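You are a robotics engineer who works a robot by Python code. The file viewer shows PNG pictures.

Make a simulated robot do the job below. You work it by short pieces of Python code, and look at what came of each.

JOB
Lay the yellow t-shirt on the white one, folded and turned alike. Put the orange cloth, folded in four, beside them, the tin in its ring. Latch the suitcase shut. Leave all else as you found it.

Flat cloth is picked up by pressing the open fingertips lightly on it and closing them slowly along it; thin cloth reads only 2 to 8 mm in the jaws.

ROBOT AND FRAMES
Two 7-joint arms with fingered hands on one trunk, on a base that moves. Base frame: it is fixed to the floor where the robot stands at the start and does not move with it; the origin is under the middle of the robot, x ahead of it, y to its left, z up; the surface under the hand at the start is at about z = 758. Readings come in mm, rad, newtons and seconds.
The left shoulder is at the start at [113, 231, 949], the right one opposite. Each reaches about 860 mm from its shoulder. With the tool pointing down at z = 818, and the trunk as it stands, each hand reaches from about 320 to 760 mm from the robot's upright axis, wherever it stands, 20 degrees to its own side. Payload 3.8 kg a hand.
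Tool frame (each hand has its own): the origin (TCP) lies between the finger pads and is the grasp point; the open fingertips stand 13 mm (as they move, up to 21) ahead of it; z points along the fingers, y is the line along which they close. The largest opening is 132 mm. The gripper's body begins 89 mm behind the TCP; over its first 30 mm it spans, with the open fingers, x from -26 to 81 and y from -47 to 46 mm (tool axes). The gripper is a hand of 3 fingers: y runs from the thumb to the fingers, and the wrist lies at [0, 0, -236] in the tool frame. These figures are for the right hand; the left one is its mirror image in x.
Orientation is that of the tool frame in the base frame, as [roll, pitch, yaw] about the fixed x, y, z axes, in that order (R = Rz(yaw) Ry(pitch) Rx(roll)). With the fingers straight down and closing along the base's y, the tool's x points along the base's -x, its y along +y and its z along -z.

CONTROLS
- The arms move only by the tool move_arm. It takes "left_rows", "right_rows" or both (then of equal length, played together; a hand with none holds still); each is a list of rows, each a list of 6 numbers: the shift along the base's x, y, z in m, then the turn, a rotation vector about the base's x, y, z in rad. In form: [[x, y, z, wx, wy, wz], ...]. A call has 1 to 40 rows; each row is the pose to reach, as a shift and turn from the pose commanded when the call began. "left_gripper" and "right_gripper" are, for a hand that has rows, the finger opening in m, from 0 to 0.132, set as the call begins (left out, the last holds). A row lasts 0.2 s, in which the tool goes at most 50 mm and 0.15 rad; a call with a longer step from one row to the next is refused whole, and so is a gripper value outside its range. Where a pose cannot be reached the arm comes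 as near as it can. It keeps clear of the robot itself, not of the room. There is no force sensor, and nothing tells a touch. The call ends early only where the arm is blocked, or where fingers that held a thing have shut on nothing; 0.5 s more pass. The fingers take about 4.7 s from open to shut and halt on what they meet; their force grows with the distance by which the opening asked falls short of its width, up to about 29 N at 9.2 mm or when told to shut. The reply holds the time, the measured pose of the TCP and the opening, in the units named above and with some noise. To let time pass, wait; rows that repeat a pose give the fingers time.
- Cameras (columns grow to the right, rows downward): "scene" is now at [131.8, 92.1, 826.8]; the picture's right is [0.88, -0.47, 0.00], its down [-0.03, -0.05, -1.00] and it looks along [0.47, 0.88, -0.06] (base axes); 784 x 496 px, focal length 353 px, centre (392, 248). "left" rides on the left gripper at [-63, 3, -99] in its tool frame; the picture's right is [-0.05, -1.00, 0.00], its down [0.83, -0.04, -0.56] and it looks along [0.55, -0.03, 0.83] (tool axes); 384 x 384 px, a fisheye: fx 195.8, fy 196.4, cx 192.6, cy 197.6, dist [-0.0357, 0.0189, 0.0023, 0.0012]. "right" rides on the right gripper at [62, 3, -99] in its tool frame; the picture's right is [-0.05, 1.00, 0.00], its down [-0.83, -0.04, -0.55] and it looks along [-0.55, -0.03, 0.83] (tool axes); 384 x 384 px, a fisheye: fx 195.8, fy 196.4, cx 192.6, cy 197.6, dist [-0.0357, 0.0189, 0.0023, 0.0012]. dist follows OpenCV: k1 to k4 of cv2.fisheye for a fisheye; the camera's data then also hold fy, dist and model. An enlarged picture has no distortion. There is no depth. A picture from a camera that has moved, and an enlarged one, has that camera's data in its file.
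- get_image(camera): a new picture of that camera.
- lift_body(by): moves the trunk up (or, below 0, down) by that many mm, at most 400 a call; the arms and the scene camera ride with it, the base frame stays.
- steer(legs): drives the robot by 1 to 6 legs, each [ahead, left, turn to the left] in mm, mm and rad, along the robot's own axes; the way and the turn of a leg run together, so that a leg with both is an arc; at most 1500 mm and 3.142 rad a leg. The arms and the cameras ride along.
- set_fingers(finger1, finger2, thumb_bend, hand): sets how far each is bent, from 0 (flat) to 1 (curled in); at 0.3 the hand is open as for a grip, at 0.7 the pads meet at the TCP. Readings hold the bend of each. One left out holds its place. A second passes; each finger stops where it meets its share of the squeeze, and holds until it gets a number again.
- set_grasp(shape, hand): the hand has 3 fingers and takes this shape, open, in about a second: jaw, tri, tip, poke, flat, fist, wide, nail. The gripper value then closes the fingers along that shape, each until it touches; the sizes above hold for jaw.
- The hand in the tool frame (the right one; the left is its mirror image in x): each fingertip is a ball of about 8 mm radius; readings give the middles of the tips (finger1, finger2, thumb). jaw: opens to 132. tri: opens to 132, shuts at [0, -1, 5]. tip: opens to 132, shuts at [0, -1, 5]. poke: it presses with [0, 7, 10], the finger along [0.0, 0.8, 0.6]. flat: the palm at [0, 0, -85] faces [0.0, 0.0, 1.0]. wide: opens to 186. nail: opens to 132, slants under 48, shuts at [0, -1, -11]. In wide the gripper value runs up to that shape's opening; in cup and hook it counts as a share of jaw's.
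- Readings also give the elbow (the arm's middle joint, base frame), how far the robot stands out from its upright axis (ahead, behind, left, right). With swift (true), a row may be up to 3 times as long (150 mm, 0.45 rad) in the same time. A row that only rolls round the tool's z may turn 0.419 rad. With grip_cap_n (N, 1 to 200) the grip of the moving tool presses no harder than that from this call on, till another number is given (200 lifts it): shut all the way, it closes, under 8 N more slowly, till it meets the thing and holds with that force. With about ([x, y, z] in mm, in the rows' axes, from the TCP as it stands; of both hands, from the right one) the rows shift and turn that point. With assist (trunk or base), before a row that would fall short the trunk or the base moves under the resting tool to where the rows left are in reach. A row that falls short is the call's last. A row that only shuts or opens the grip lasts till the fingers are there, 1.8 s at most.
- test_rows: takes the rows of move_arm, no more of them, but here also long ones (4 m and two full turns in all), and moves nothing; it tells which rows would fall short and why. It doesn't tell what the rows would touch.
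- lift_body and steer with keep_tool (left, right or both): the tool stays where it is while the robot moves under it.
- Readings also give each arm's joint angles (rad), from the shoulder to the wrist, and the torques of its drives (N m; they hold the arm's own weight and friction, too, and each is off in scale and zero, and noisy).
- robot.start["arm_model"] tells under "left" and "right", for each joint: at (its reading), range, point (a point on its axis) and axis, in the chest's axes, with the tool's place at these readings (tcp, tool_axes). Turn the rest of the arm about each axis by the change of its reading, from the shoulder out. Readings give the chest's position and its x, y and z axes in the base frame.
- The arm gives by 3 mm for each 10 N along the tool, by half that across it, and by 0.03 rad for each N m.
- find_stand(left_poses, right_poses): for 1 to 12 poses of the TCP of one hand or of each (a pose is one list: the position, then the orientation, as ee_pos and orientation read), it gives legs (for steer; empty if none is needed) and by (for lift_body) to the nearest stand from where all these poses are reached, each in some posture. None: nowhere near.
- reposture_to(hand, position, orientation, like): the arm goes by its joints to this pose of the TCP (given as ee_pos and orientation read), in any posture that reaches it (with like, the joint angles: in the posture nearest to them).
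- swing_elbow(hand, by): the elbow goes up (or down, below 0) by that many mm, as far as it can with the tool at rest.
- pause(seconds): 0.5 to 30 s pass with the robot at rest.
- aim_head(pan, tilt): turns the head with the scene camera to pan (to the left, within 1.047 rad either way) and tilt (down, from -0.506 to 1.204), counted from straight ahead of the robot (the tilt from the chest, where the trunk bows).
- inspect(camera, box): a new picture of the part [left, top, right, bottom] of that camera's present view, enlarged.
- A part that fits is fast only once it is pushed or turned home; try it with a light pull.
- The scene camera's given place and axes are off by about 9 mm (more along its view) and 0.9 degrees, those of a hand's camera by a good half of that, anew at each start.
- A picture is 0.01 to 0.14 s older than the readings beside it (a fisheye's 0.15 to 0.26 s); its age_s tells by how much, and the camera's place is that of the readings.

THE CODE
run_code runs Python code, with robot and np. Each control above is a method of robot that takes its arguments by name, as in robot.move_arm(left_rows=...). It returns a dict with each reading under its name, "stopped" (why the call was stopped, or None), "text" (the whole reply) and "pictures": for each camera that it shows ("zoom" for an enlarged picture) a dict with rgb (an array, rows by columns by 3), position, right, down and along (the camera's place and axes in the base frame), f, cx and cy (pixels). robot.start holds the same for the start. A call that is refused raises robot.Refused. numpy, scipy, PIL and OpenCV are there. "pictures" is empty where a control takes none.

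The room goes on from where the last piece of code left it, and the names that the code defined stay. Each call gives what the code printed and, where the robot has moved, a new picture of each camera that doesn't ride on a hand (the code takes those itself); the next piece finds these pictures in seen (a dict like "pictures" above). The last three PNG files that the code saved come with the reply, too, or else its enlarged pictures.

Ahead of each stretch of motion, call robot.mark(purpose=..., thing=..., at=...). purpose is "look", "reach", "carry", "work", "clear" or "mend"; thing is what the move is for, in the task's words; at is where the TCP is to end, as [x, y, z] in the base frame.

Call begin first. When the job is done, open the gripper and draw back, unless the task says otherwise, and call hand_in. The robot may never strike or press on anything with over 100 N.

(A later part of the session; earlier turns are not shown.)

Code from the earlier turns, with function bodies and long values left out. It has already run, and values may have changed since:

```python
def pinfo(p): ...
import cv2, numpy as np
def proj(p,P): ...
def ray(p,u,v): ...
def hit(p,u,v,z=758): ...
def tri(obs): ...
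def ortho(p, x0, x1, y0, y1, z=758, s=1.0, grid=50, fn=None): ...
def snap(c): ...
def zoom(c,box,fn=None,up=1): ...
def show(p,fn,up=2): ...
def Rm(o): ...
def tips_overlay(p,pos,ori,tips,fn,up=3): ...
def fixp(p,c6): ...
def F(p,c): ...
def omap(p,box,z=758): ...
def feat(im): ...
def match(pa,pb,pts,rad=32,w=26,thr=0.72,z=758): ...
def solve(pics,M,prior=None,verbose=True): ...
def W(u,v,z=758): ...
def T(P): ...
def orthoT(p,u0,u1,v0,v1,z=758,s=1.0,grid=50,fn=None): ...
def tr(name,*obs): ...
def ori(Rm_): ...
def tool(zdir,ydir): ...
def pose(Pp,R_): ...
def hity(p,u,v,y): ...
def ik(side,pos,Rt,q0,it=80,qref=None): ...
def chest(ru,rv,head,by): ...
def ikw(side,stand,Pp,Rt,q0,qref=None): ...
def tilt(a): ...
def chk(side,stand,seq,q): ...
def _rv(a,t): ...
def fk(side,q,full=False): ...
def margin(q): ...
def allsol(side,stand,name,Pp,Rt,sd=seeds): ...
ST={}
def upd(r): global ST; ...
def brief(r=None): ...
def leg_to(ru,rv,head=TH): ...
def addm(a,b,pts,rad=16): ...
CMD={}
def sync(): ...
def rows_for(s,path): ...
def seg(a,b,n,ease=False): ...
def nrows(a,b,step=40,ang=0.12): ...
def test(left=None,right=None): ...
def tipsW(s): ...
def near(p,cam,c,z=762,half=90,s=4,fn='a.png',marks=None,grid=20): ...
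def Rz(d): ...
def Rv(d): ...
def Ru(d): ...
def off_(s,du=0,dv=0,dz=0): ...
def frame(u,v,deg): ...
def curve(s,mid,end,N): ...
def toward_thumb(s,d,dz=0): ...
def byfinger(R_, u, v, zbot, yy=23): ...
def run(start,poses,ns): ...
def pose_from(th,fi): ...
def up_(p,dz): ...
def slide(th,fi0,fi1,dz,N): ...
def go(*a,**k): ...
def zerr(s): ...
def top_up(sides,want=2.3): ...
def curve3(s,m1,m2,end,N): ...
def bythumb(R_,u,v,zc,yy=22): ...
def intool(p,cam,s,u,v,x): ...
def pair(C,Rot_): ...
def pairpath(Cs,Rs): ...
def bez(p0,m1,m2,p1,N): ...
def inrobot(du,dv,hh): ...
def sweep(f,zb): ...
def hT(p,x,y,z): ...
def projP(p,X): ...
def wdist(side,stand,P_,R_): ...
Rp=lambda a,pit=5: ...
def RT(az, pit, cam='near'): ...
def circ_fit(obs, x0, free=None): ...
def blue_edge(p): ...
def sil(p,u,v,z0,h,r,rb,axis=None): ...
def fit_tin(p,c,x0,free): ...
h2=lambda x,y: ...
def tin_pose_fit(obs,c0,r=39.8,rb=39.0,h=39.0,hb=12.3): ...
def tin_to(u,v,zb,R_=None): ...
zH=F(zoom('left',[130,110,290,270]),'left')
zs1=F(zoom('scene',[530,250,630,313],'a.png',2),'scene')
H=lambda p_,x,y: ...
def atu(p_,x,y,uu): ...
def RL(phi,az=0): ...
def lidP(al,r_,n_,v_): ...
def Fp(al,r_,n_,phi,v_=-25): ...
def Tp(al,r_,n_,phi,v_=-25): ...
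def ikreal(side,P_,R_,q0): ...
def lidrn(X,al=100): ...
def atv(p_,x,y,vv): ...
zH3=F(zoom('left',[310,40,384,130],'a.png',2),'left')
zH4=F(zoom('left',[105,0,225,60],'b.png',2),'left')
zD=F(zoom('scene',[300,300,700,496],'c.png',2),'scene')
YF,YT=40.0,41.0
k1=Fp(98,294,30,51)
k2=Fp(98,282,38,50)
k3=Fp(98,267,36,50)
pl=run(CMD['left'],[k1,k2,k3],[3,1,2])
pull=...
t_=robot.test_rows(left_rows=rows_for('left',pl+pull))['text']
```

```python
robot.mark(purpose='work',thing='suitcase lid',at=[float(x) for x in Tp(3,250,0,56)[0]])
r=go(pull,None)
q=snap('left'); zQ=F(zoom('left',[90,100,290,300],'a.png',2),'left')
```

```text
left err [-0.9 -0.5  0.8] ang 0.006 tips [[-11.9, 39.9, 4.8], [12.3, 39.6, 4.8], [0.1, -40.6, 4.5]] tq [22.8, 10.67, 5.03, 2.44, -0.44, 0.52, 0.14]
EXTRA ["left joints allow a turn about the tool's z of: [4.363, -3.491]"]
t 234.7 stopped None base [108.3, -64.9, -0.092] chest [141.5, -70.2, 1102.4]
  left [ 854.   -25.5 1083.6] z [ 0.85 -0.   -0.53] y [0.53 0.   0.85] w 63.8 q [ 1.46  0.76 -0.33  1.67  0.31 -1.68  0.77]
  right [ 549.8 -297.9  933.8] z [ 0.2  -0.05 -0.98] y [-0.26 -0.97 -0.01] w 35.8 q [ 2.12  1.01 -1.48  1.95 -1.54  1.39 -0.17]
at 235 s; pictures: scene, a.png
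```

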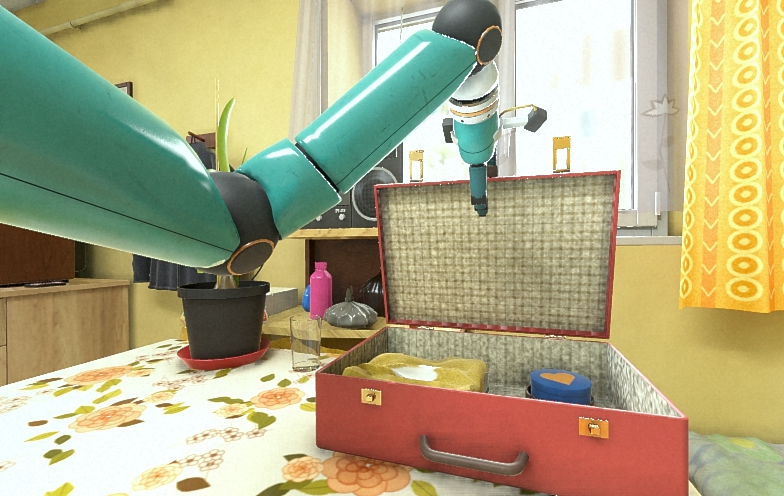

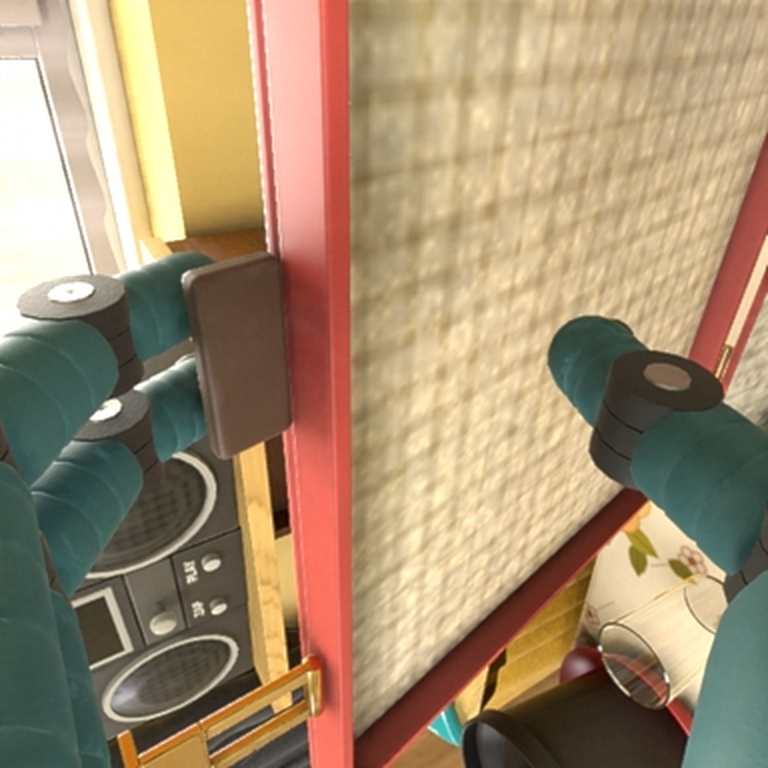

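```python
def Fp2(al,r_,n_,phi,yf,v_=-25): R_=RL(phi); return (lidP(al,r_,n_,v_)-R_@np.array([0,yf,5.]),R_)
als=[72,67,62,57,52,47,42,37,32,27,22,18,15]
pl=[]
for i,a_ in enumerate(als):
    yf=max(23.0,40-2.8*(i+1)); r_=np.interp(a_,[0,30,60,76],[246,258,267,267]); n_=np.interp(a_,[0,40,76],[26,27,32]); f_=np.interp(a_,[0,30,76],[60,60,58])
    pl.append(Fp2(a_,r_,n_,f_,yf)); th_=pl[-1][0]+pl[-1][1]@np.array([0,-yf-1,4.]); print(a_,T(pl[-1][0]),lidrn(th_,a_))
t_=robot.test_rows(left_rows=rows_for('left',pl+[Fp2(0,246,24,60,23)]))['text']; print(t_)
if 'every row' in t_:
    r=go(pl,None,30,None)
    q=snap('left'); show(q,'c.png'); zQ=F(zoom('left',[90,100,290,300],'a.png',2),'left')
```

```text
72 [ 836.5  -25.  1081.7] (219.1, -26.8)
67 [ 814.7  -25.  1078.1] (227.4, -26.8)
62 [ 793.5  -25.  1072.5] (235.2, -25.7)
57 [ 773.5  -25.  1064.1] (241.4, -23.8)
52 [ 755.   -25.  1053.4] (246.5, -21.1)
47 [ 737.9  -25.  1041.1] (250.8, -17.8)
42 [ 720.9  -25.  1025. ] (253.2, -19.0)
37 [ 705.6  -25.  1007.7] (255.6, -19.8)
32 [692.  -25.  989.4] (258.0, -20.2)
27 [680.5 -25.  969.9] (260.3, -20.3)
22 [670.9 -25.  949.6] (262.4, -19.8)
18 [664.5 -25.  933. ] (264.0, -19.3)
15 [660.6 -25.  920.3] (265.2, -18.8)
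every row is in reach
left fingertips at the last pose, as now bent (base frame): [[671.0, 80.0, 887.0], [667.0, 104.0, 887.0], [629.0, 85.0, 817.0]]
left err [-1.5 -0.3  0.9] ang 0.009 tips [[-11.9, 23.4, 5.9], [11.9, 23.2, 5.6], [-0.1, -24.1, 4.1]] tq [15.75, 7.61, 5.01, 3.31, -0.79, 0.48, 0.14]
EXTRA ["left joints allow a turn about the tool's z of: [5.76, -2.793]"]
t 237.6 stopped None base [108.3, -64.9, -0.092] chest [141.9, -70.2, 1101.5]
  left [659.1 -25.3 921.2] z [ 0.87 -0.   -0.5 ] y [0.5  0.01 0.87] w 29.1 q [ 0.96  0.74 -0.56  2.4  -0.03 -1.92  1.12]
  right [ 549.9 -297.8  933.9] z [ 0.2  -0.05 -0.98] y [-0.26 -0.97 -0.01] w 35.8 q [ 2.12  1.01 -1.48  1.95 -1.54  1.39 -0.17]
at 238 s; pictures: scene, c.png, a.png
```

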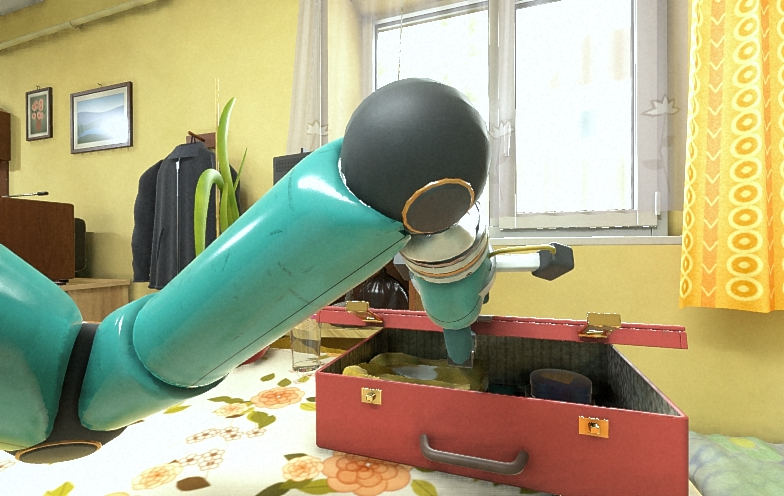

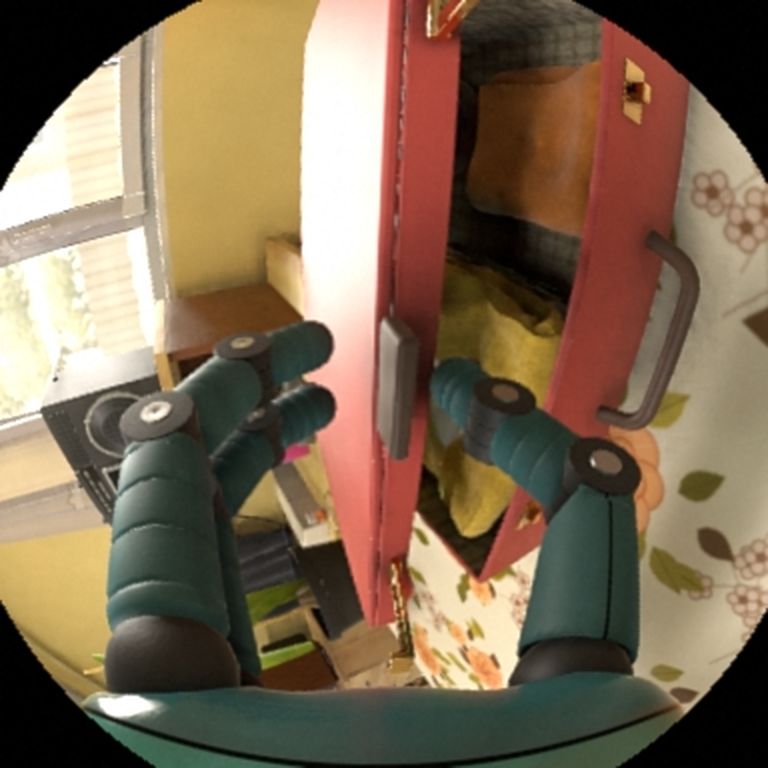

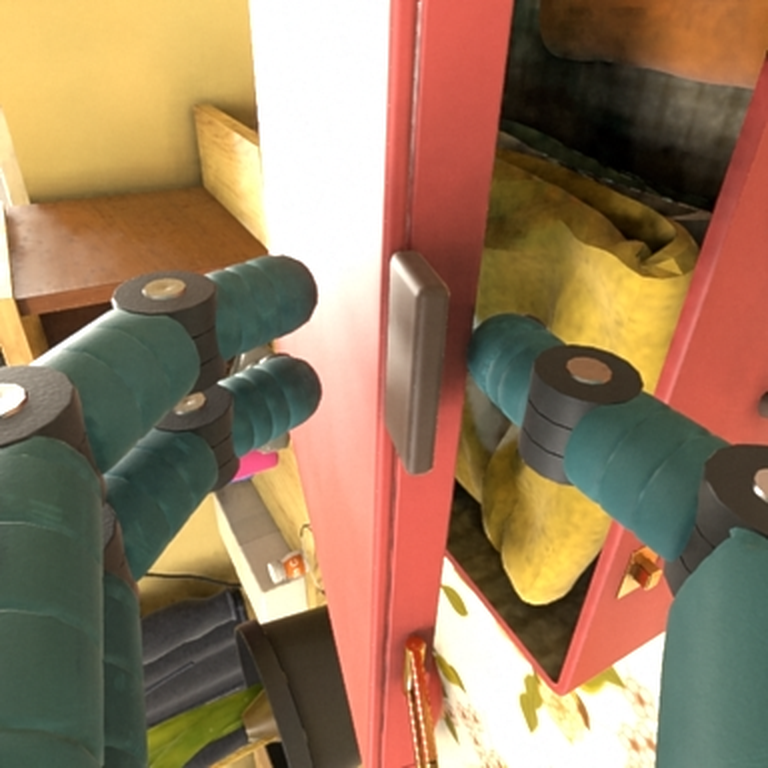

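```python
print('elbow',T(ST['left_elbow']),'tips',[T(t) for t in tipsW('left')],'cam',T(zQ['position']))
for nm,xy,vv in [('tab tip R top',(428,292),-44.5),('tab tip R bot',(447,290),-44.5),('tab root R top',(393,255),-44.5),('tab root R bot',(412,251),-44.5),('tab tip L',(430,471),-5.5),('rim',(470,345),-25),('top edge',(386,350),-25),('case FL top',(562,693),153),('case rim',(665,380),-5)]:
    print(nm,T(atv(zQ,*xy,vv)))
qq=F(q,'left')
tr('handle R root',H(qq,652,240),H(zD,880,828)); tr('handle L root',H(qq,603,413),H(zD,485,762)); tr('staple R',H(qq,646,93),H(zD,1157,735)); tr('case FL top',H(zQ,562,693),H(zD,63,505))
pE=snap('scene'); zE=F(zoom('scene',[420,280,700,457],'b.png',2),'scene')
```

```text
elbow [454.7 235.7 893. ] tips [array([675.9, -37.1, 938.6]), array([675.5, -13.3, 938.4]), array([650.6, -25.7, 898.3])] cam [574.5 -86.6 973.4]
tab tip R top [644.1 -44.5 923.6]
tab tip R bot [643.4 -44.5 920.4]
tab root R top [658.9 -44.5 921.2]
tab root R bot [659.1 -44.5 917.2]
tab tip L [643.2  -5.5 919.9]
rim [653.1 -25.  905.8]
top edge [658.8 -25.  921.8]
case FL top [644.6 153.  839.2]
case rim [643.6  -5.  849.6]
handle R root [639.6 -77.7 799.3] [2.3 2.3]
handle L root [637.5  16.1 798.7] [0.8 0.8]
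staple R [ 639.9 -135.5  830.3] [3.2 3.2]
case FL top [641.7 143.8 847.8] [3.1 3.1]
at 238 s; pictures: b.png
```

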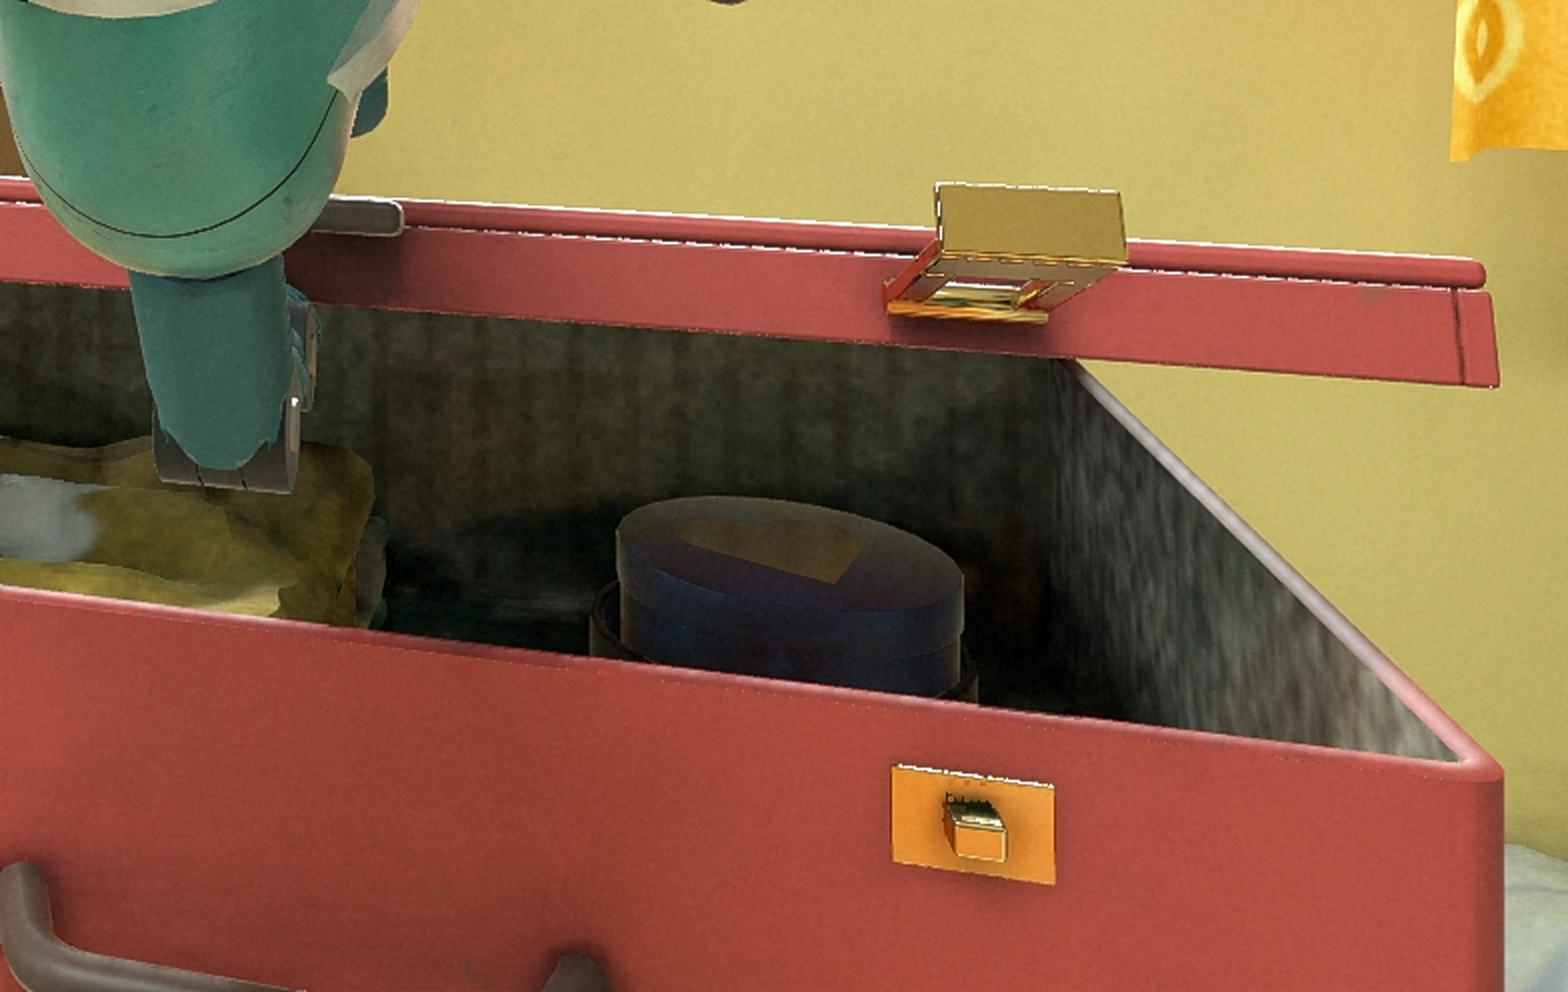

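```python
def Th(u,z,phi,az,v_=-25.5): R_=RL(phi,az); return (W(u,v_,z)-R_@np.array([0,-24.1,4.1]),R_)
fin=[Th(649,892,58,-2),Th(646.5,884,56,-4),Th(644,877,54,-6),Th(641,870,52,-8),Th(638,864,51,-9),Th(635.5,858,50,-10),Th(634.5,851,50,-10),Th(634.5,844,50,-10),Th(634.5,838,50,-10)]
q_=np.array(ST['left_joint angles']); c=np.array(ST['chest position']); Rc=np.array(ST['chest axes']).T
for x in fin:
    q_,e,a=ikreal('left',x[0],x[1],q_); print(np.round(q_,2),round(e,1),round(margin(q_),2),T(c+Rc@fk('left',q_,True)[2][3]),'finger',T(x[0]+x[1]@np.array([0,23.3,5.7])))
test(left=fin)
```

```text
[ 0.94  0.76 -0.54  2.4   0.03 -1.89  1.1 ] 0.0 0.11 [452.8 241.4 892.7] finger [675.5 -26.4 931.3]
[ 0.92  0.77 -0.51  2.4   0.08 -1.86  1.09] 0.0 0.11 [448.7 247.8 891.8] finger [674.3 -27.4 922.4]
[ 0.9   0.78 -0.49  2.4   0.14 -1.83  1.07] 0.0 0.11 [445.3 253.4 891.6] finger [673.  -28.5 914.4]
[ 0.89  0.79 -0.47  2.4   0.19 -1.8   1.05] 0.0 0.12 [442.2 258.8 891.6] finger [671.1 -29.7 906.4]
[ 0.87  0.79 -0.47  2.4   0.21 -1.79  1.04] 0.0 0.12 [439.1 262.  890.5] finger [668.7 -30.4 899.8]
[ 0.86  0.8  -0.46  2.39  0.23 -1.77  1.03] 0.0 0.12 [436.3 265.2 889.6] finger [666.7 -31.  893.3]
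[ 0.84  0.8  -0.47  2.39  0.22 -1.75  1.04] 0.0 0.12 [432.4 267.1 886.9] finger [665.7 -31.  886.3]
[ 0.83  0.8  -0.48  2.38  0.2  -1.73  1.04] 0.0 0.13 [428.7 269.  884.6] finger [665.7 -31.  879.3]
[ 0.82  0.8  -0.49  2.38  0.19 -1.72  1.04] 0.0 0.14 [425.6 270.5 882.6] finger [665.7 -31.  873.3]
every row is in reach
left fingertips at the last pose, as now bent (base frame): [[661.0, 73.0, 874.0], [661.0, 97.0, 874.0], [629.0, 84.0, 839.0]]
at 238 s; pictures: scene
```

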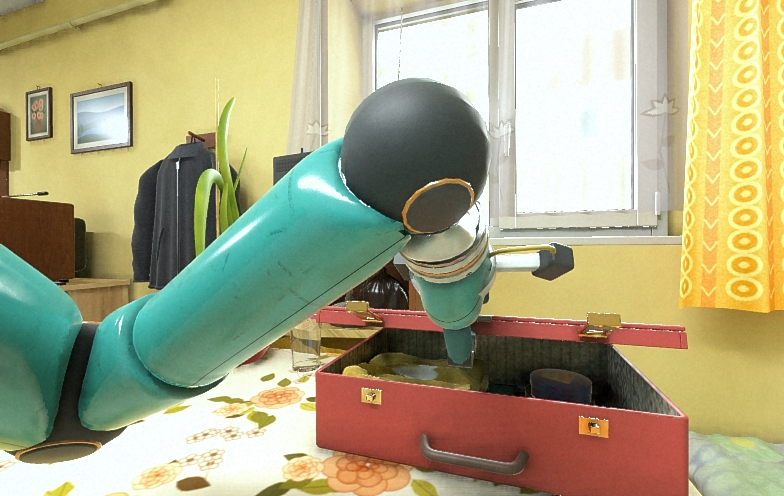

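```python
r=go(fin,None)
print(zerr('left'),'elbow',T(ST['left_elbow']),[T(t) for t in tipsW('left')])
q=snap('left'); show(q,'c.png'); qShut=F(q,'left'); zQ=F(zoom('left',[90,100,290,300],'a.png',2),'left')
zE=F(zoom('scene',[500,340,700,466],'b.png',2),'scene')
```

```text
left err [-0.5 -0.7  1.2] ang 0.004 tips [[-11.9, 23.4, 5.9], [11.9, 23.2, 5.6], [-0.1, -24.1, 4.1]] tq [13.48, 8.62, 4.27, 3.08, -0.64, 0.38, 0.08]
EXTRA ["left joints allow a turn about the tool's z of: [5.585, -2.793]"]
t 239.9 stopped None base [108.3, -64.9, -0.092] chest [141.8, -70.2, 1101.8]
  left [646.2 -28.3 860.3] z [ 0.76 -0.13 -0.64] y [ 0.63 -0.11  0.77] w 28.8 q [ 0.82  0.8  -0.5   2.38  0.18 -1.72  1.05]
  right [ 549.9 -297.8  933.8] z [ 0.2  -0.05 -0.98] y [-0.26 -0.97 -0.01] w 35.8 q [ 2.12  1.01 -1.48  1.95 -1.54  1.39 -0.17]
1.2028997211177739 elbow [426.4 270.  884.1] [array([663.4, -43.4, 874.5]), array([667.1, -19.9, 874.5]), array([634. , -26.4, 839.2])]
at 240 s; pictures: scene, c.png, a.png, b.png
```

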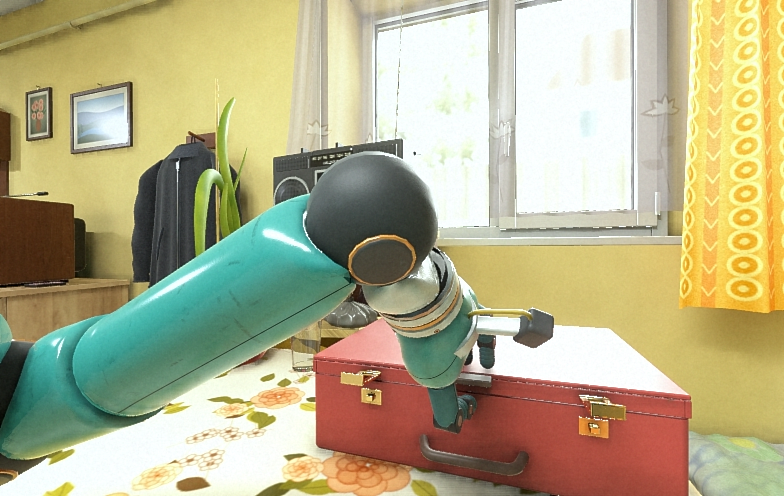

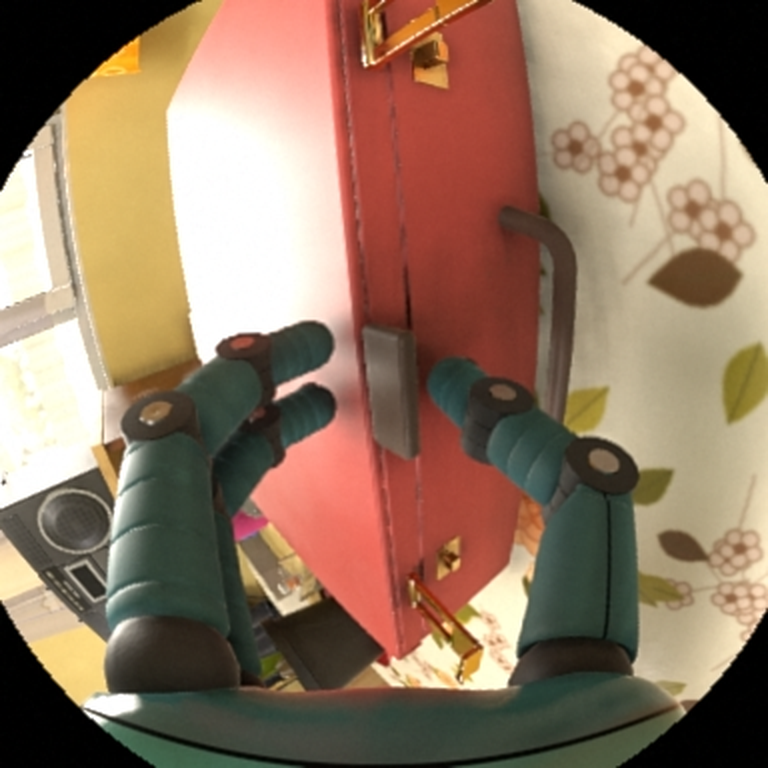

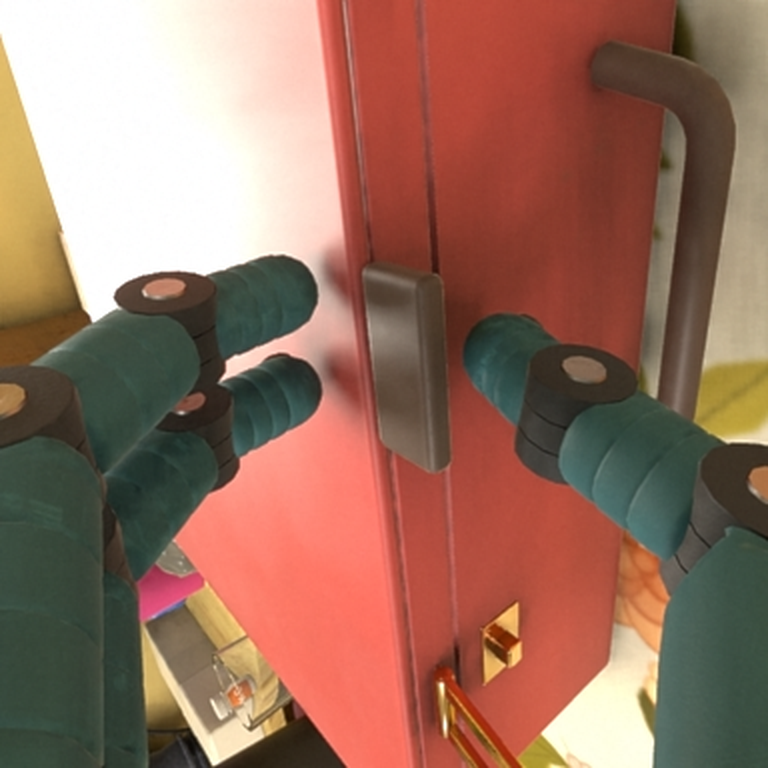

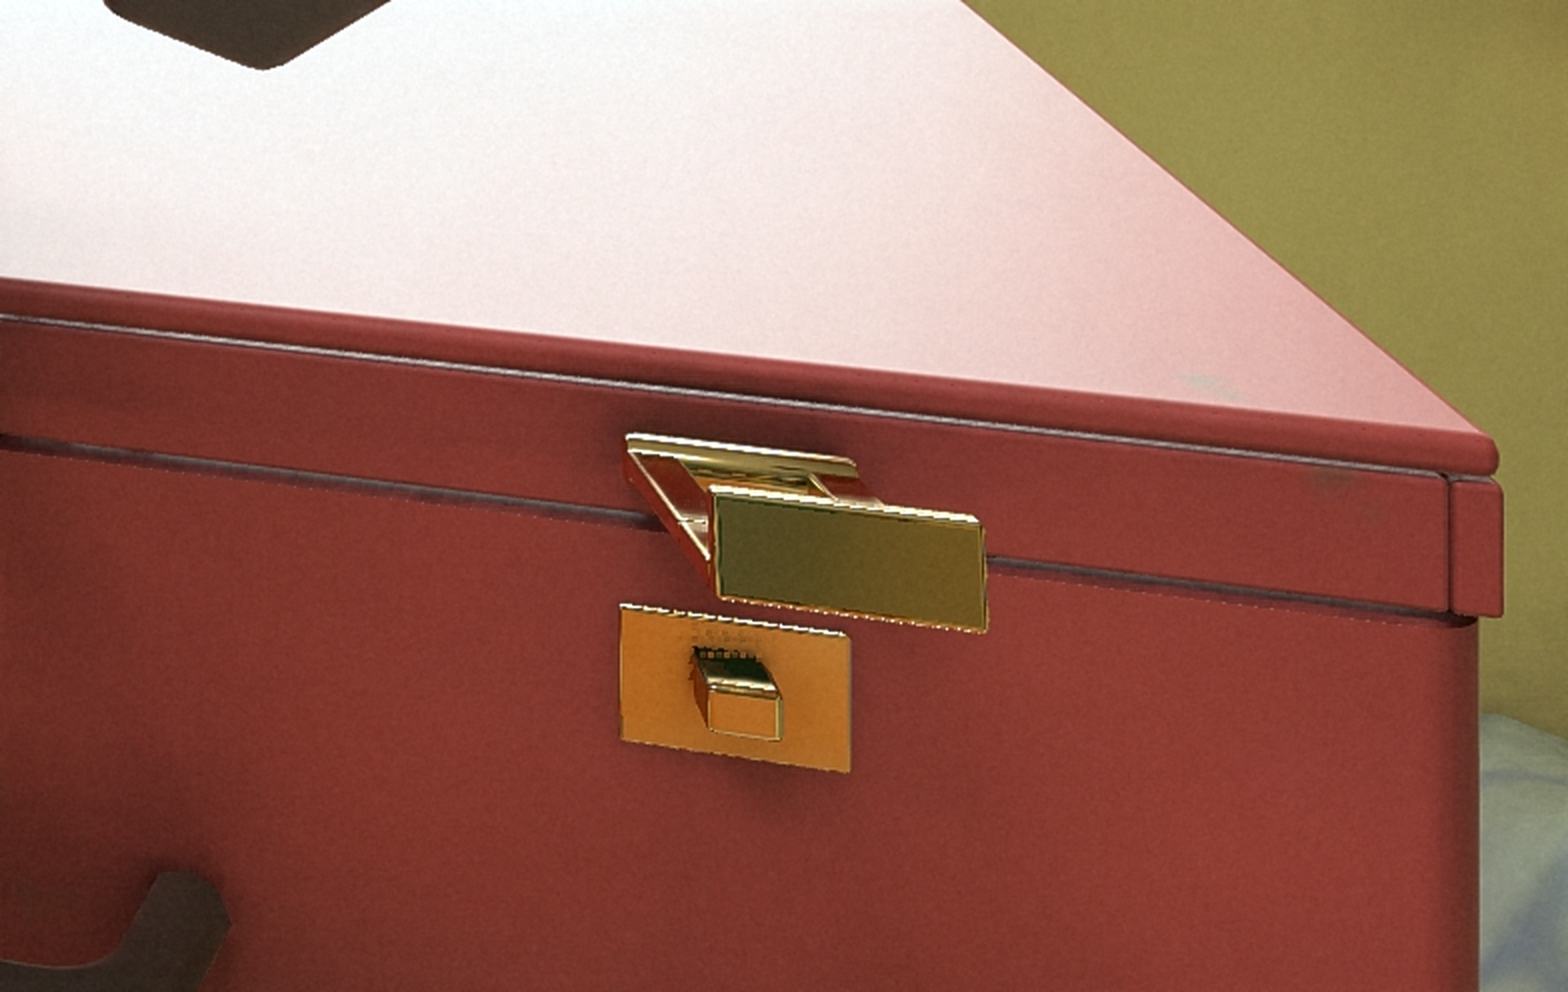

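```python
YT2=46.5
def ThP(u,v_,z,phi,az,yt=YT2): R_=RL(phi,az); return (W(u,v_,z)-R_@np.array([0,-yt,4.1]),R_)
c=np.array(ST['chest position']); Rc=np.array(ST['chest axes']).T
for side,v_,azs in (('left',81,(0,-12)),('right',-136,(0,12))):
  for az in azs:
    for phi in (52,60):
        q_=np.array(ST[side+'_joint angles']); out=[]
        pth=seg(CMD[side],ThP(598,v_,890,phi,az),8)+[ThP(600,v_,850,phi,az),ThP(625,v_,806,phi,az)]
        for i,x in enumerate(pth):
            q_,e,a=ikreal(side,x[0],x[1],q_)
            if i>=7: out.append((np.round(q_,2).tolist(),round(float(e),1),round(float(margin(q_)),2),T(c+Rc@fk(side,q_,True)[2][3]).round().tolist()))
        print(side,az,phi); print('   ',out[0]); print('   ',out[-1],'finger',T(x[0]+x[1]@np.array([0,45.5,5])))
zL1=F(zoom('left',[180,255,260,345],'a.png',2),'left'); zR1=F(zoom('left',[170,0,260,60],'b.png',2),'left')
zE2=F(zoom('scene',[320,350,420,413],'c.png',2),'scene')
```

```text
left 0 52
    ([0.72, 0.59, 0.02, 2.51, 0.16, -2.01, 0.65], 22.6, 0.0, [392.0, 241.0, 840.0])
    ([0.45, 0.52, -0.04, 2.43, 0.0, -1.64, 0.64], 0.0, 0.08, [308.0, 258.0, 808.0]) finger [682.4  81.  877.9]
left 0 60
    ([0.63, 0.42, 0.0, 2.51, -0.1, -1.81, 0.5], 41.4, 0.0, [351.0, 210.0, 807.0])
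    ([0.34, 0.32, -0.01, 2.46, -0.18, -1.43, 0.49], 0.0, 0.05, [251.0, 221.0, 782.0]) finger [671.8  81.  885.2]
left -12 52
    ([0.56, 1.1, 0.02, 2.51, 0.62, -1.57, 0.94], 21.7, 0.0, [381.0, 371.0, 945.0])
    ([0.39, 0.9, -0.09, 2.43, 0.3, -1.39, 0.82], 0.0, 0.08, [326.0, 354.0, 882.0]) finger [681.1  69.1 877.9]
left -12 60
    ([0.38, 1.32, -0.04, 2.51, 0.47, -1.26, 1.15], 39.9, 0.0, [353.0, 412.0, 1000.0])
    ([0.27, 0.84, -0.09, 2.46, 0.1, -1.24, 0.83], 0.0, 0.05, [289.0, 355.0, 868.0]) finger [670.8  71.3 885.2]
right 0 52
    ([2.35, 0.53, -1.83, 2.01, -2.35, 1.23, -1.1], 0.0, 0.5, [408.0, -390.0, 1230.0])
    ([2.19, 0.43, -1.93, 1.84, -2.53, 1.17, -1.06], 0.0, 0.33, [427.0, -375.0, 1167.0]) finger [ 682.4 -136.   877.9]
right 0 60
    ([2.39, 0.48, -1.92, 2.08, -2.52, 1.32, -0.92], 0.0, 0.35, [409.0, -371.0, 1235.0])
    ([2.22, 0.37, -2.03, 1.89, -2.68, 1.28, -0.87], 0.0, 0.18, [429.0, -356.0, 1169.0]) finger [ 671.8 -136.   885.2]
right 12 52
    ([2.32, 0.64, -1.84, 2.06, -2.47, 1.06, -1.24], 0.0, 0.39, [400.0, -424.0, 1226.0])
    ([2.14, 0.53, -1.91, 1.89, -2.66, 1.01, -1.2], 0.0, 0.2, [421.0, -412.0, 1160.0]) finger [ 681.1 -124.1  877.9]
right 12 60
    ([2.34, 0.6, -1.94, 2.14, -2.69, 1.15, -1.03], 0.0, 0.17, [402.0, -414.0, 1230.0])
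    ([2.26, 0.44, -2.12, 1.95, -2.86, 1.08, -0.85], 0.3, 0.0, [423.0, -375.0, 1187.0]) finger [ 670.8 -126.3  885.2]
at 240 s; pictures: a.png, b.png, c.png
```

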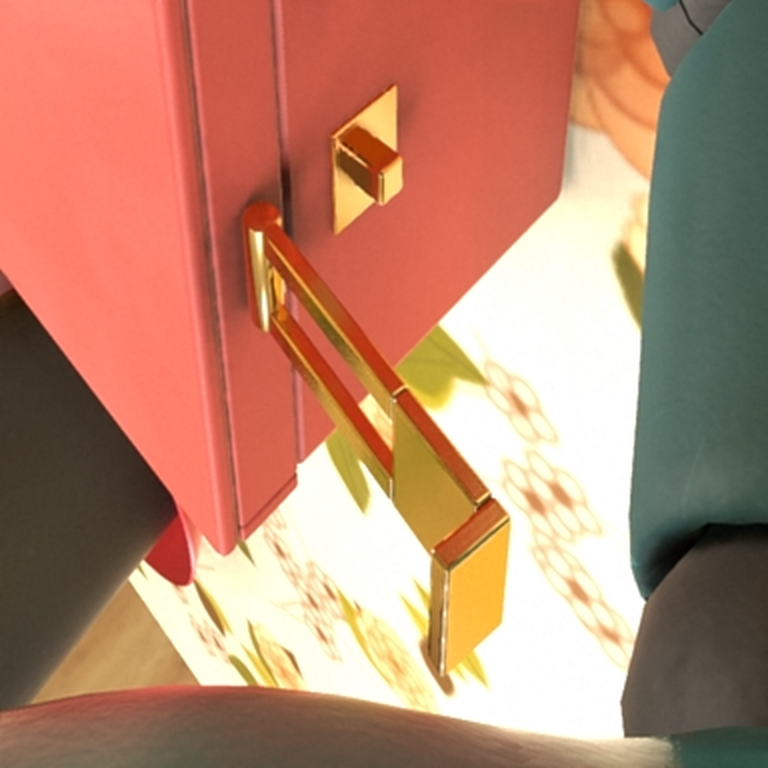

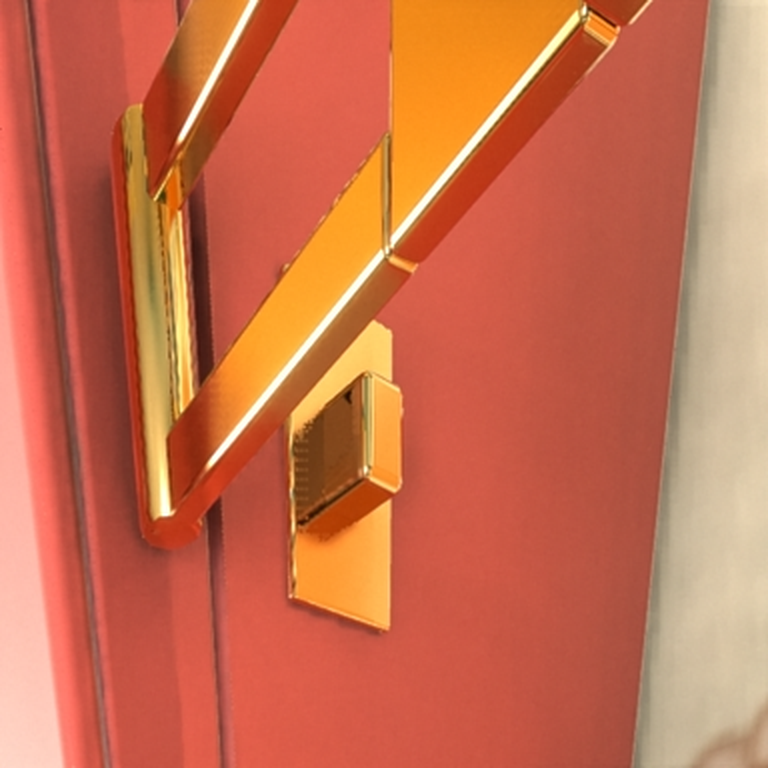

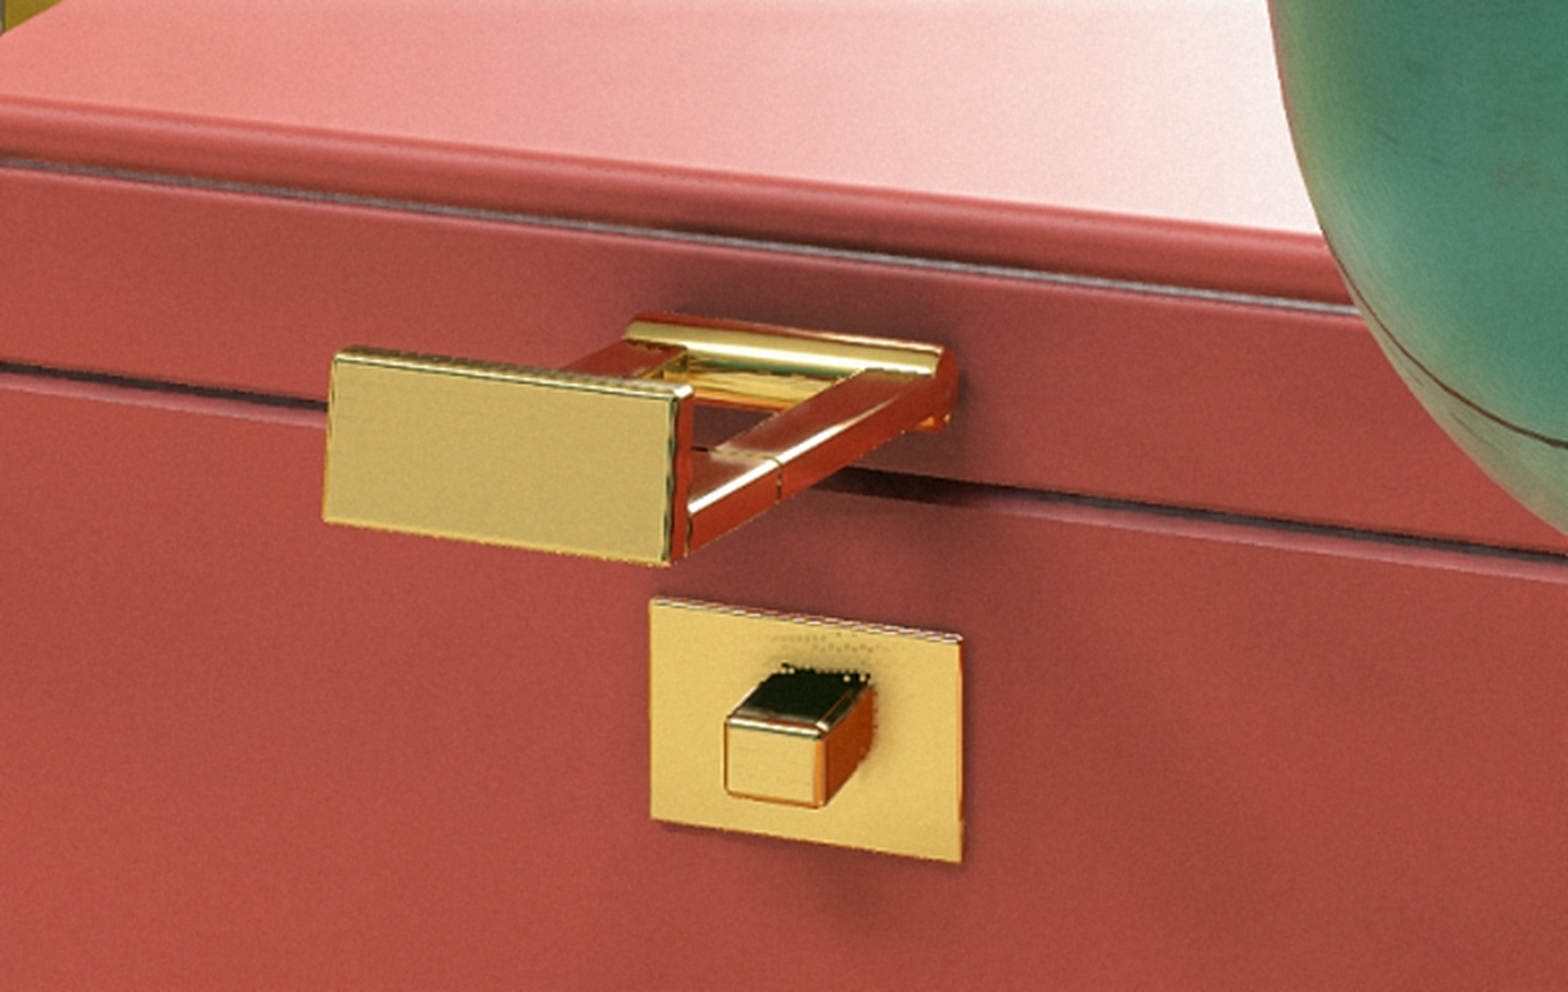

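```python
def RH(side,pit,az=0): return RT(az,pit,'near') if side=='right' else RT(az,pit,'far')
YH=27.0
def HP(side,u,v_,z,pit,az=0,tip=None):
    R_=RH(side,pit,az)
    if tip is None: tip=np.array([12.0 if side=='right' else -12.0,YH,5.5])
    return (W(u,v_,z)-R_@tip,R_)
for side in ('left','right'): R_=RH(side,30); print(side,'x',T(R_[:,0]*100),'y',T(R_[:,1]*100))
for side,v_,azs in (('left',81,(0,-12)),('right',-136,(0,))):
  for az in azs:
    for pit in (20,30):
        q_=np.array(ST[side+'_joint angles']); out=[]
        pth=seg(CMD[side],HP(side,598,v_,895,pit,az),10)+[HP(side,590,v_,840,pit,az),HP(side,625,v_,806,pit,az)]
        for i,x in enumerate(pth):
            q_,e,a=ikreal(side,x[0],x[1],q_)
            if i>=9: out.append((np.round(q_,2).tolist(),round(float(e),1),round(float(margin(q_)),2),T(c+Rc@fk(side,q_,True)[2][3]).round().tolist()))
        print(side,az,pit)
        for o_ in out: print('   ',o_)
print('left hasp')
tr('hinge near end',H(zL1,262,215),H(zE2,942,388)); tr('lip top near',H(zL1,440,558),H(zE2,683,388)); tr('lip bot near',H(zL1,503,508),H(zE2,678,563)); tr('lip top far',H(zL1,440,674),H(zE2,340,350)); tr('staple front top near',H(zL1,383,177),H(zE2,822,735)); tr('plate BR',H(zL1,397,87),H(zE2,962,862))
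print('right hasp')
tr('hinge near end',H(zR1,168,533),H(zE,632,457)); tr('staple front top near',H(zR1,368,474),H(zE,709,688)); tr('plate TL',H(zR1,290,598),H(zE,621,605)); tr('plate BL',H(zR1,388,630),H(zE,621,740))
```

```text
left x [-86.6  -0.  -50. ] y [ -0. 100.  -0.]
right x [86.6  0.  50. ] y [   0. -100.    0.]
left 0 20
    ([1.0, 1.1, -0.29, 2.37, 1.12, -2.01, 2.93], 0.0, 0.0, [464.0, 317.0, 982.0])
    ([0.87, 1.08, -0.37, 2.39, 0.96, -1.9, 2.92], 0.0, 0.09, [441.0, 329.0, 958.0])
    ([0.85, 1.06, -0.42, 2.25, 0.87, -1.78, 2.82], 0.0, 0.18, [437.0, 327.0, 950.0])
left 0 30
    ([0.92, 1.07, -0.29, 2.5, 0.89, -2.01, 2.93], 0.0, 0.0, [451.0, 321.0, 964.0])
    ([0.79, 1.06, -0.4, 2.5, 0.7, -1.89, 2.93], 0.0, 0.01, [425.0, 333.0, 942.0])
    ([0.76, 1.05, -0.45, 2.35, 0.62, -1.74, 2.85], 0.0, 0.15, [419.0, 334.0, 935.0])
left -12 20
    ([0.89, 1.05, -0.14, 2.4, 1.12, -2.01, 2.66], 0.0, 0.0, [447.0, 322.0, 959.0])
    ([0.75, 1.03, -0.22, 2.41, 0.95, -1.89, 2.63], 0.0, 0.1, [419.0, 334.0, 936.0])
    ([0.73, 1.01, -0.28, 2.27, 0.87, -1.77, 2.53], 0.0, 0.24, [415.0, 332.0, 928.0])
left -12 30
    ([0.77, 0.95, -0.07, 2.51, 0.87, -2.01, 2.57], 2.1, 0.0, [423.0, 318.0, 921.0])
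    ([0.6, 0.84, -0.11, 2.51, 0.65, -1.92, 2.46], 2.1, 0.0, [377.0, 317.0, 878.0])
    ([0.57, 0.84, -0.16, 2.37, 0.58, -1.77, 2.39], 0.0, 0.14, [368.0, 318.0, 874.0])
right 0 20
    ([2.16, 0.49, -1.51, 1.71, -1.75, 1.31, -0.1], 0.0, 0.7, [423.0, -391.0, 1175.0])
    ([2.08, 0.45, -1.58, 1.73, -1.85, 1.26, -0.03], 0.0, 0.75, [428.0, -389.0, 1144.0])
    ([2.03, 0.39, -1.61, 1.56, -1.88, 1.19, -0.13], 0.0, 0.8, [432.0, -376.0, 1119.0])
right 0 30
    ([2.16, 0.5, -1.55, 1.85, -1.97, 1.31, 0.09], 0.0, 0.66, [423.0, -395.0, 1174.0])
    ([2.08, 0.45, -1.63, 1.86, -2.1, 1.28, 0.17], 0.0, 0.65, [428.0, -390.0, 1140.0])
    ([2.02, 0.41, -1.66, 1.7, -2.13, 1.19, 0.09], 0.0, 0.73, [431.0, -381.0, 1116.0])
left hasp
hinge near end [639.8  64.8 856.8] [0.8 0.8]
lip top near [597.1  65.1 871.8] [0.8 0.8]
lip bot near [595.2  64.7 862.3] [0.3 0.3]
lip top far [595.7  87.8 872.1] [0.7 0.7]
staple front top near [635.7  72.3 834.2] [0.2 0.2]
plate BR [640.9  64.1 824.5] [0.1 0.1]
right hasp
hinge near end [ 653.7 -126.8  850.9] [3.5 3.5]
staple front top near [ 647.3 -133.7  828.1] [3.3 3.3]
plate TL [ 653.3 -125.3  833.8] [3.4 3.4]
plate BL [ 651.6 -124.9  818.8] [3.4 3.4]
at 240 s; pictures: none, as the robot has not moved
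```

```python
qR0=F(snap('right'),'right'); zR0=F(zoom('right',[20,20,130,130],'b.png',2),'right')
a=off_('left',-14,2,0); b=off_('left',-24,6,12)
pl=[a,b]; CM=CMD['left']; CMD['left']=b
endL=(W(640,370,985),RL(32,5))
pl+=curve3('left',W(620,-15,940),W(660,180,990),endL,13); CMD['left']=CM
preR=HP('right',606,-136,903,28)
pr=[CMD['right']]*5+curve('right',W(565,-190,935),preR,10)
t_=robot.test_rows(left_rows=rows_for('left',pl),right_rows=rows_for('right',pr))['text']; print(t_)
q_=np.array(ST['left_joint angles'])
for x in pl[::2]:
    q_,e,a_=ikreal('left',x[0],x[1],q_); print(T(x[0]),np.round(q_,2),round(e,1),T(c+Rc@fk('left',q_,True)[2][3]))
```

```text
every row is in reach
left fingertips at the last pose, as now bent (base frame): [[591.0, 469.0, 993.0], [584.0, 492.0, 993.0], [548.0, 470.0, 970.0]]
right fingertips at the last pose, as now bent (base frame): [[621.0, -28.0, 903.0], [600.0, -32.0, 892.0], [600.0, 23.0, 900.0]]
[632.7 -25.6 859.1] [ 0.8   0.8  -0.51  2.42  0.17 -1.75  1.06] 0.0 [421.5 273.  880.9]
[622.8 -16.9 886.6] [ 0.85  0.8  -0.44  2.48  0.26 -1.87  1.06] 0.0 [434.2 267.  889.2]
[626.4  10.7 915.3] [ 0.88  0.83 -0.3   2.5   0.42 -1.97  1.04] 0.0 [444.4 272.7 904.2]
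[632.7  58.6 940.2] [ 0.85  0.91 -0.08  2.49  0.62 -2.01  1.  ] 0.0 [439.3 300.2 922.1]
[639.4 122.7 960.3] [ 0.74  0.99  0.19  2.44  0.8  -2.01  0.9 ] 0.0 [417.4 333.9 933.5]
[644.4 198.8 975. ] [ 0.61  1.02  0.48  2.34  0.92 -2.01  0.72] 0.0 [388.  361.2 937.6]
[645.3 282.7 983.5] [ 0.5   1.04  0.72  2.19  0.98 -2.01  0.51] 0.0 [360.  381.5 941.4]
[640. 370. 985.] [ 0.4   1.07  0.91  2.    0.99 -1.99  0.29] 0.0 [335.9 398.1 949.3]
at 240 s; pictures: scene, b.png
```

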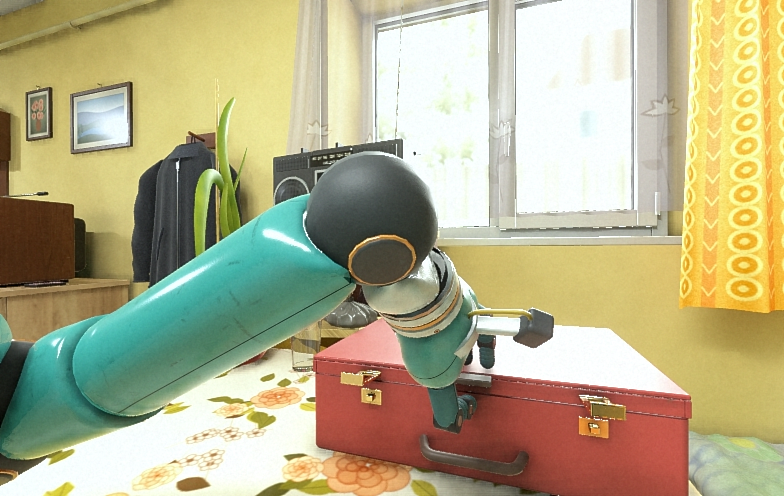

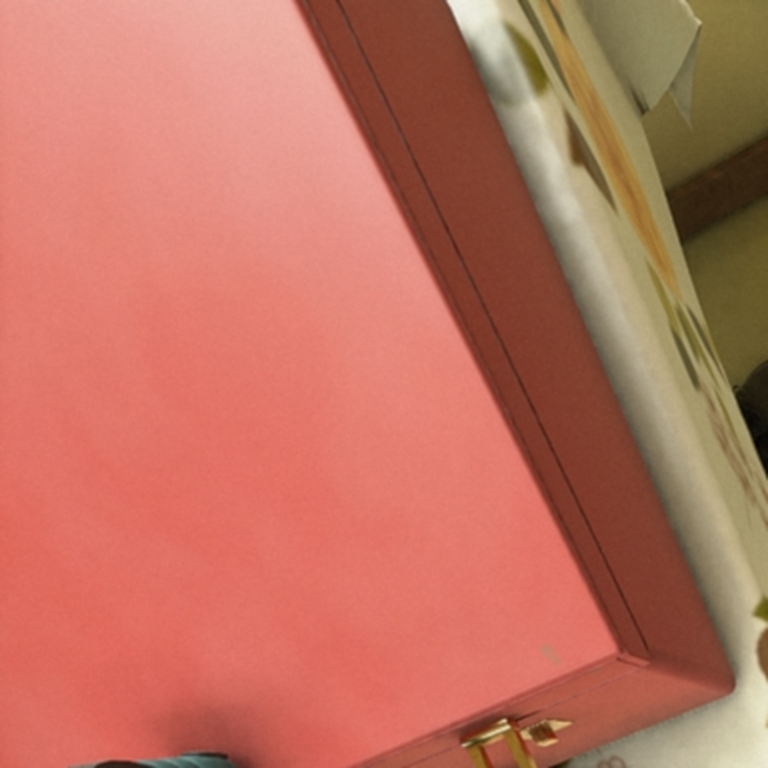

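```python
zR0=F(zoom('right',[72,100,132,160],'b.png',2),'right')
robot.mark(purpose='reach',thing='suitcase latch (right)',at=[float(x) for x in preR[0]])
r=go(pl,pr)
q=snap('right'); show(q,'c.png'); qR1=F(q,'right')
zR1=F(zoom('right',[180,110,280,210],'a.png',2),'right'); print(T(zR1['position']),[T(t) for t in tipsW('right')])
```

```text
left err [-0.8 -0.1  1.5] ang 0.004 tips [[-11.9, 23.4, 5.9], [11.9, 23.2, 5.6], [-0.1, -24.1, 4.1]] tq [3.79, 20.55, 5.25, 1.71, -0.29, 0.52, 0.15]
right err [ 0.1 -0.2  0.8] ang 0.004 tips [[12.3, 26.3, 6.6], [-11.1, 26.3, 6.1], [0.2, -28.0, 3.8]] tq [14.17, 4.11, 5.83, -0.92, -0.54, -0.09, -0.1]
EXTRA ["left joints allow a turn about the tool's z of: [3.491, -2.618]", "right joints allow a turn about the tool's z of: [3.491, -3.142]"]
t 243.4 stopped None base [108.3, -64.8, -0.092] chest [141.5, -70.3, 1102.8]
  left [639.2 369.9 986.5] z [ 0.53  0.04 -0.85] y [0.84 0.07 0.53] w 28.8 q [ 0.06  1.24  0.95  1.99  1.2  -1.71  0.43]
  right [ 592.9 -109.2  903. ] z [ 0.47  0.   -0.88] y [ 0. -1. -0.] w 35.8 q [ 2.16  0.5  -1.53  1.8  -1.91  1.31  0.02]
[ 601.7 -111.1 1019.5] [array([ 607. , -135.5,  902.9]), array([ 586.1, -135.5,  892.3]), array([594.8, -81.2, 899.8])]
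at 243 s; pictures: scene, b.png, c.png, a.png
```

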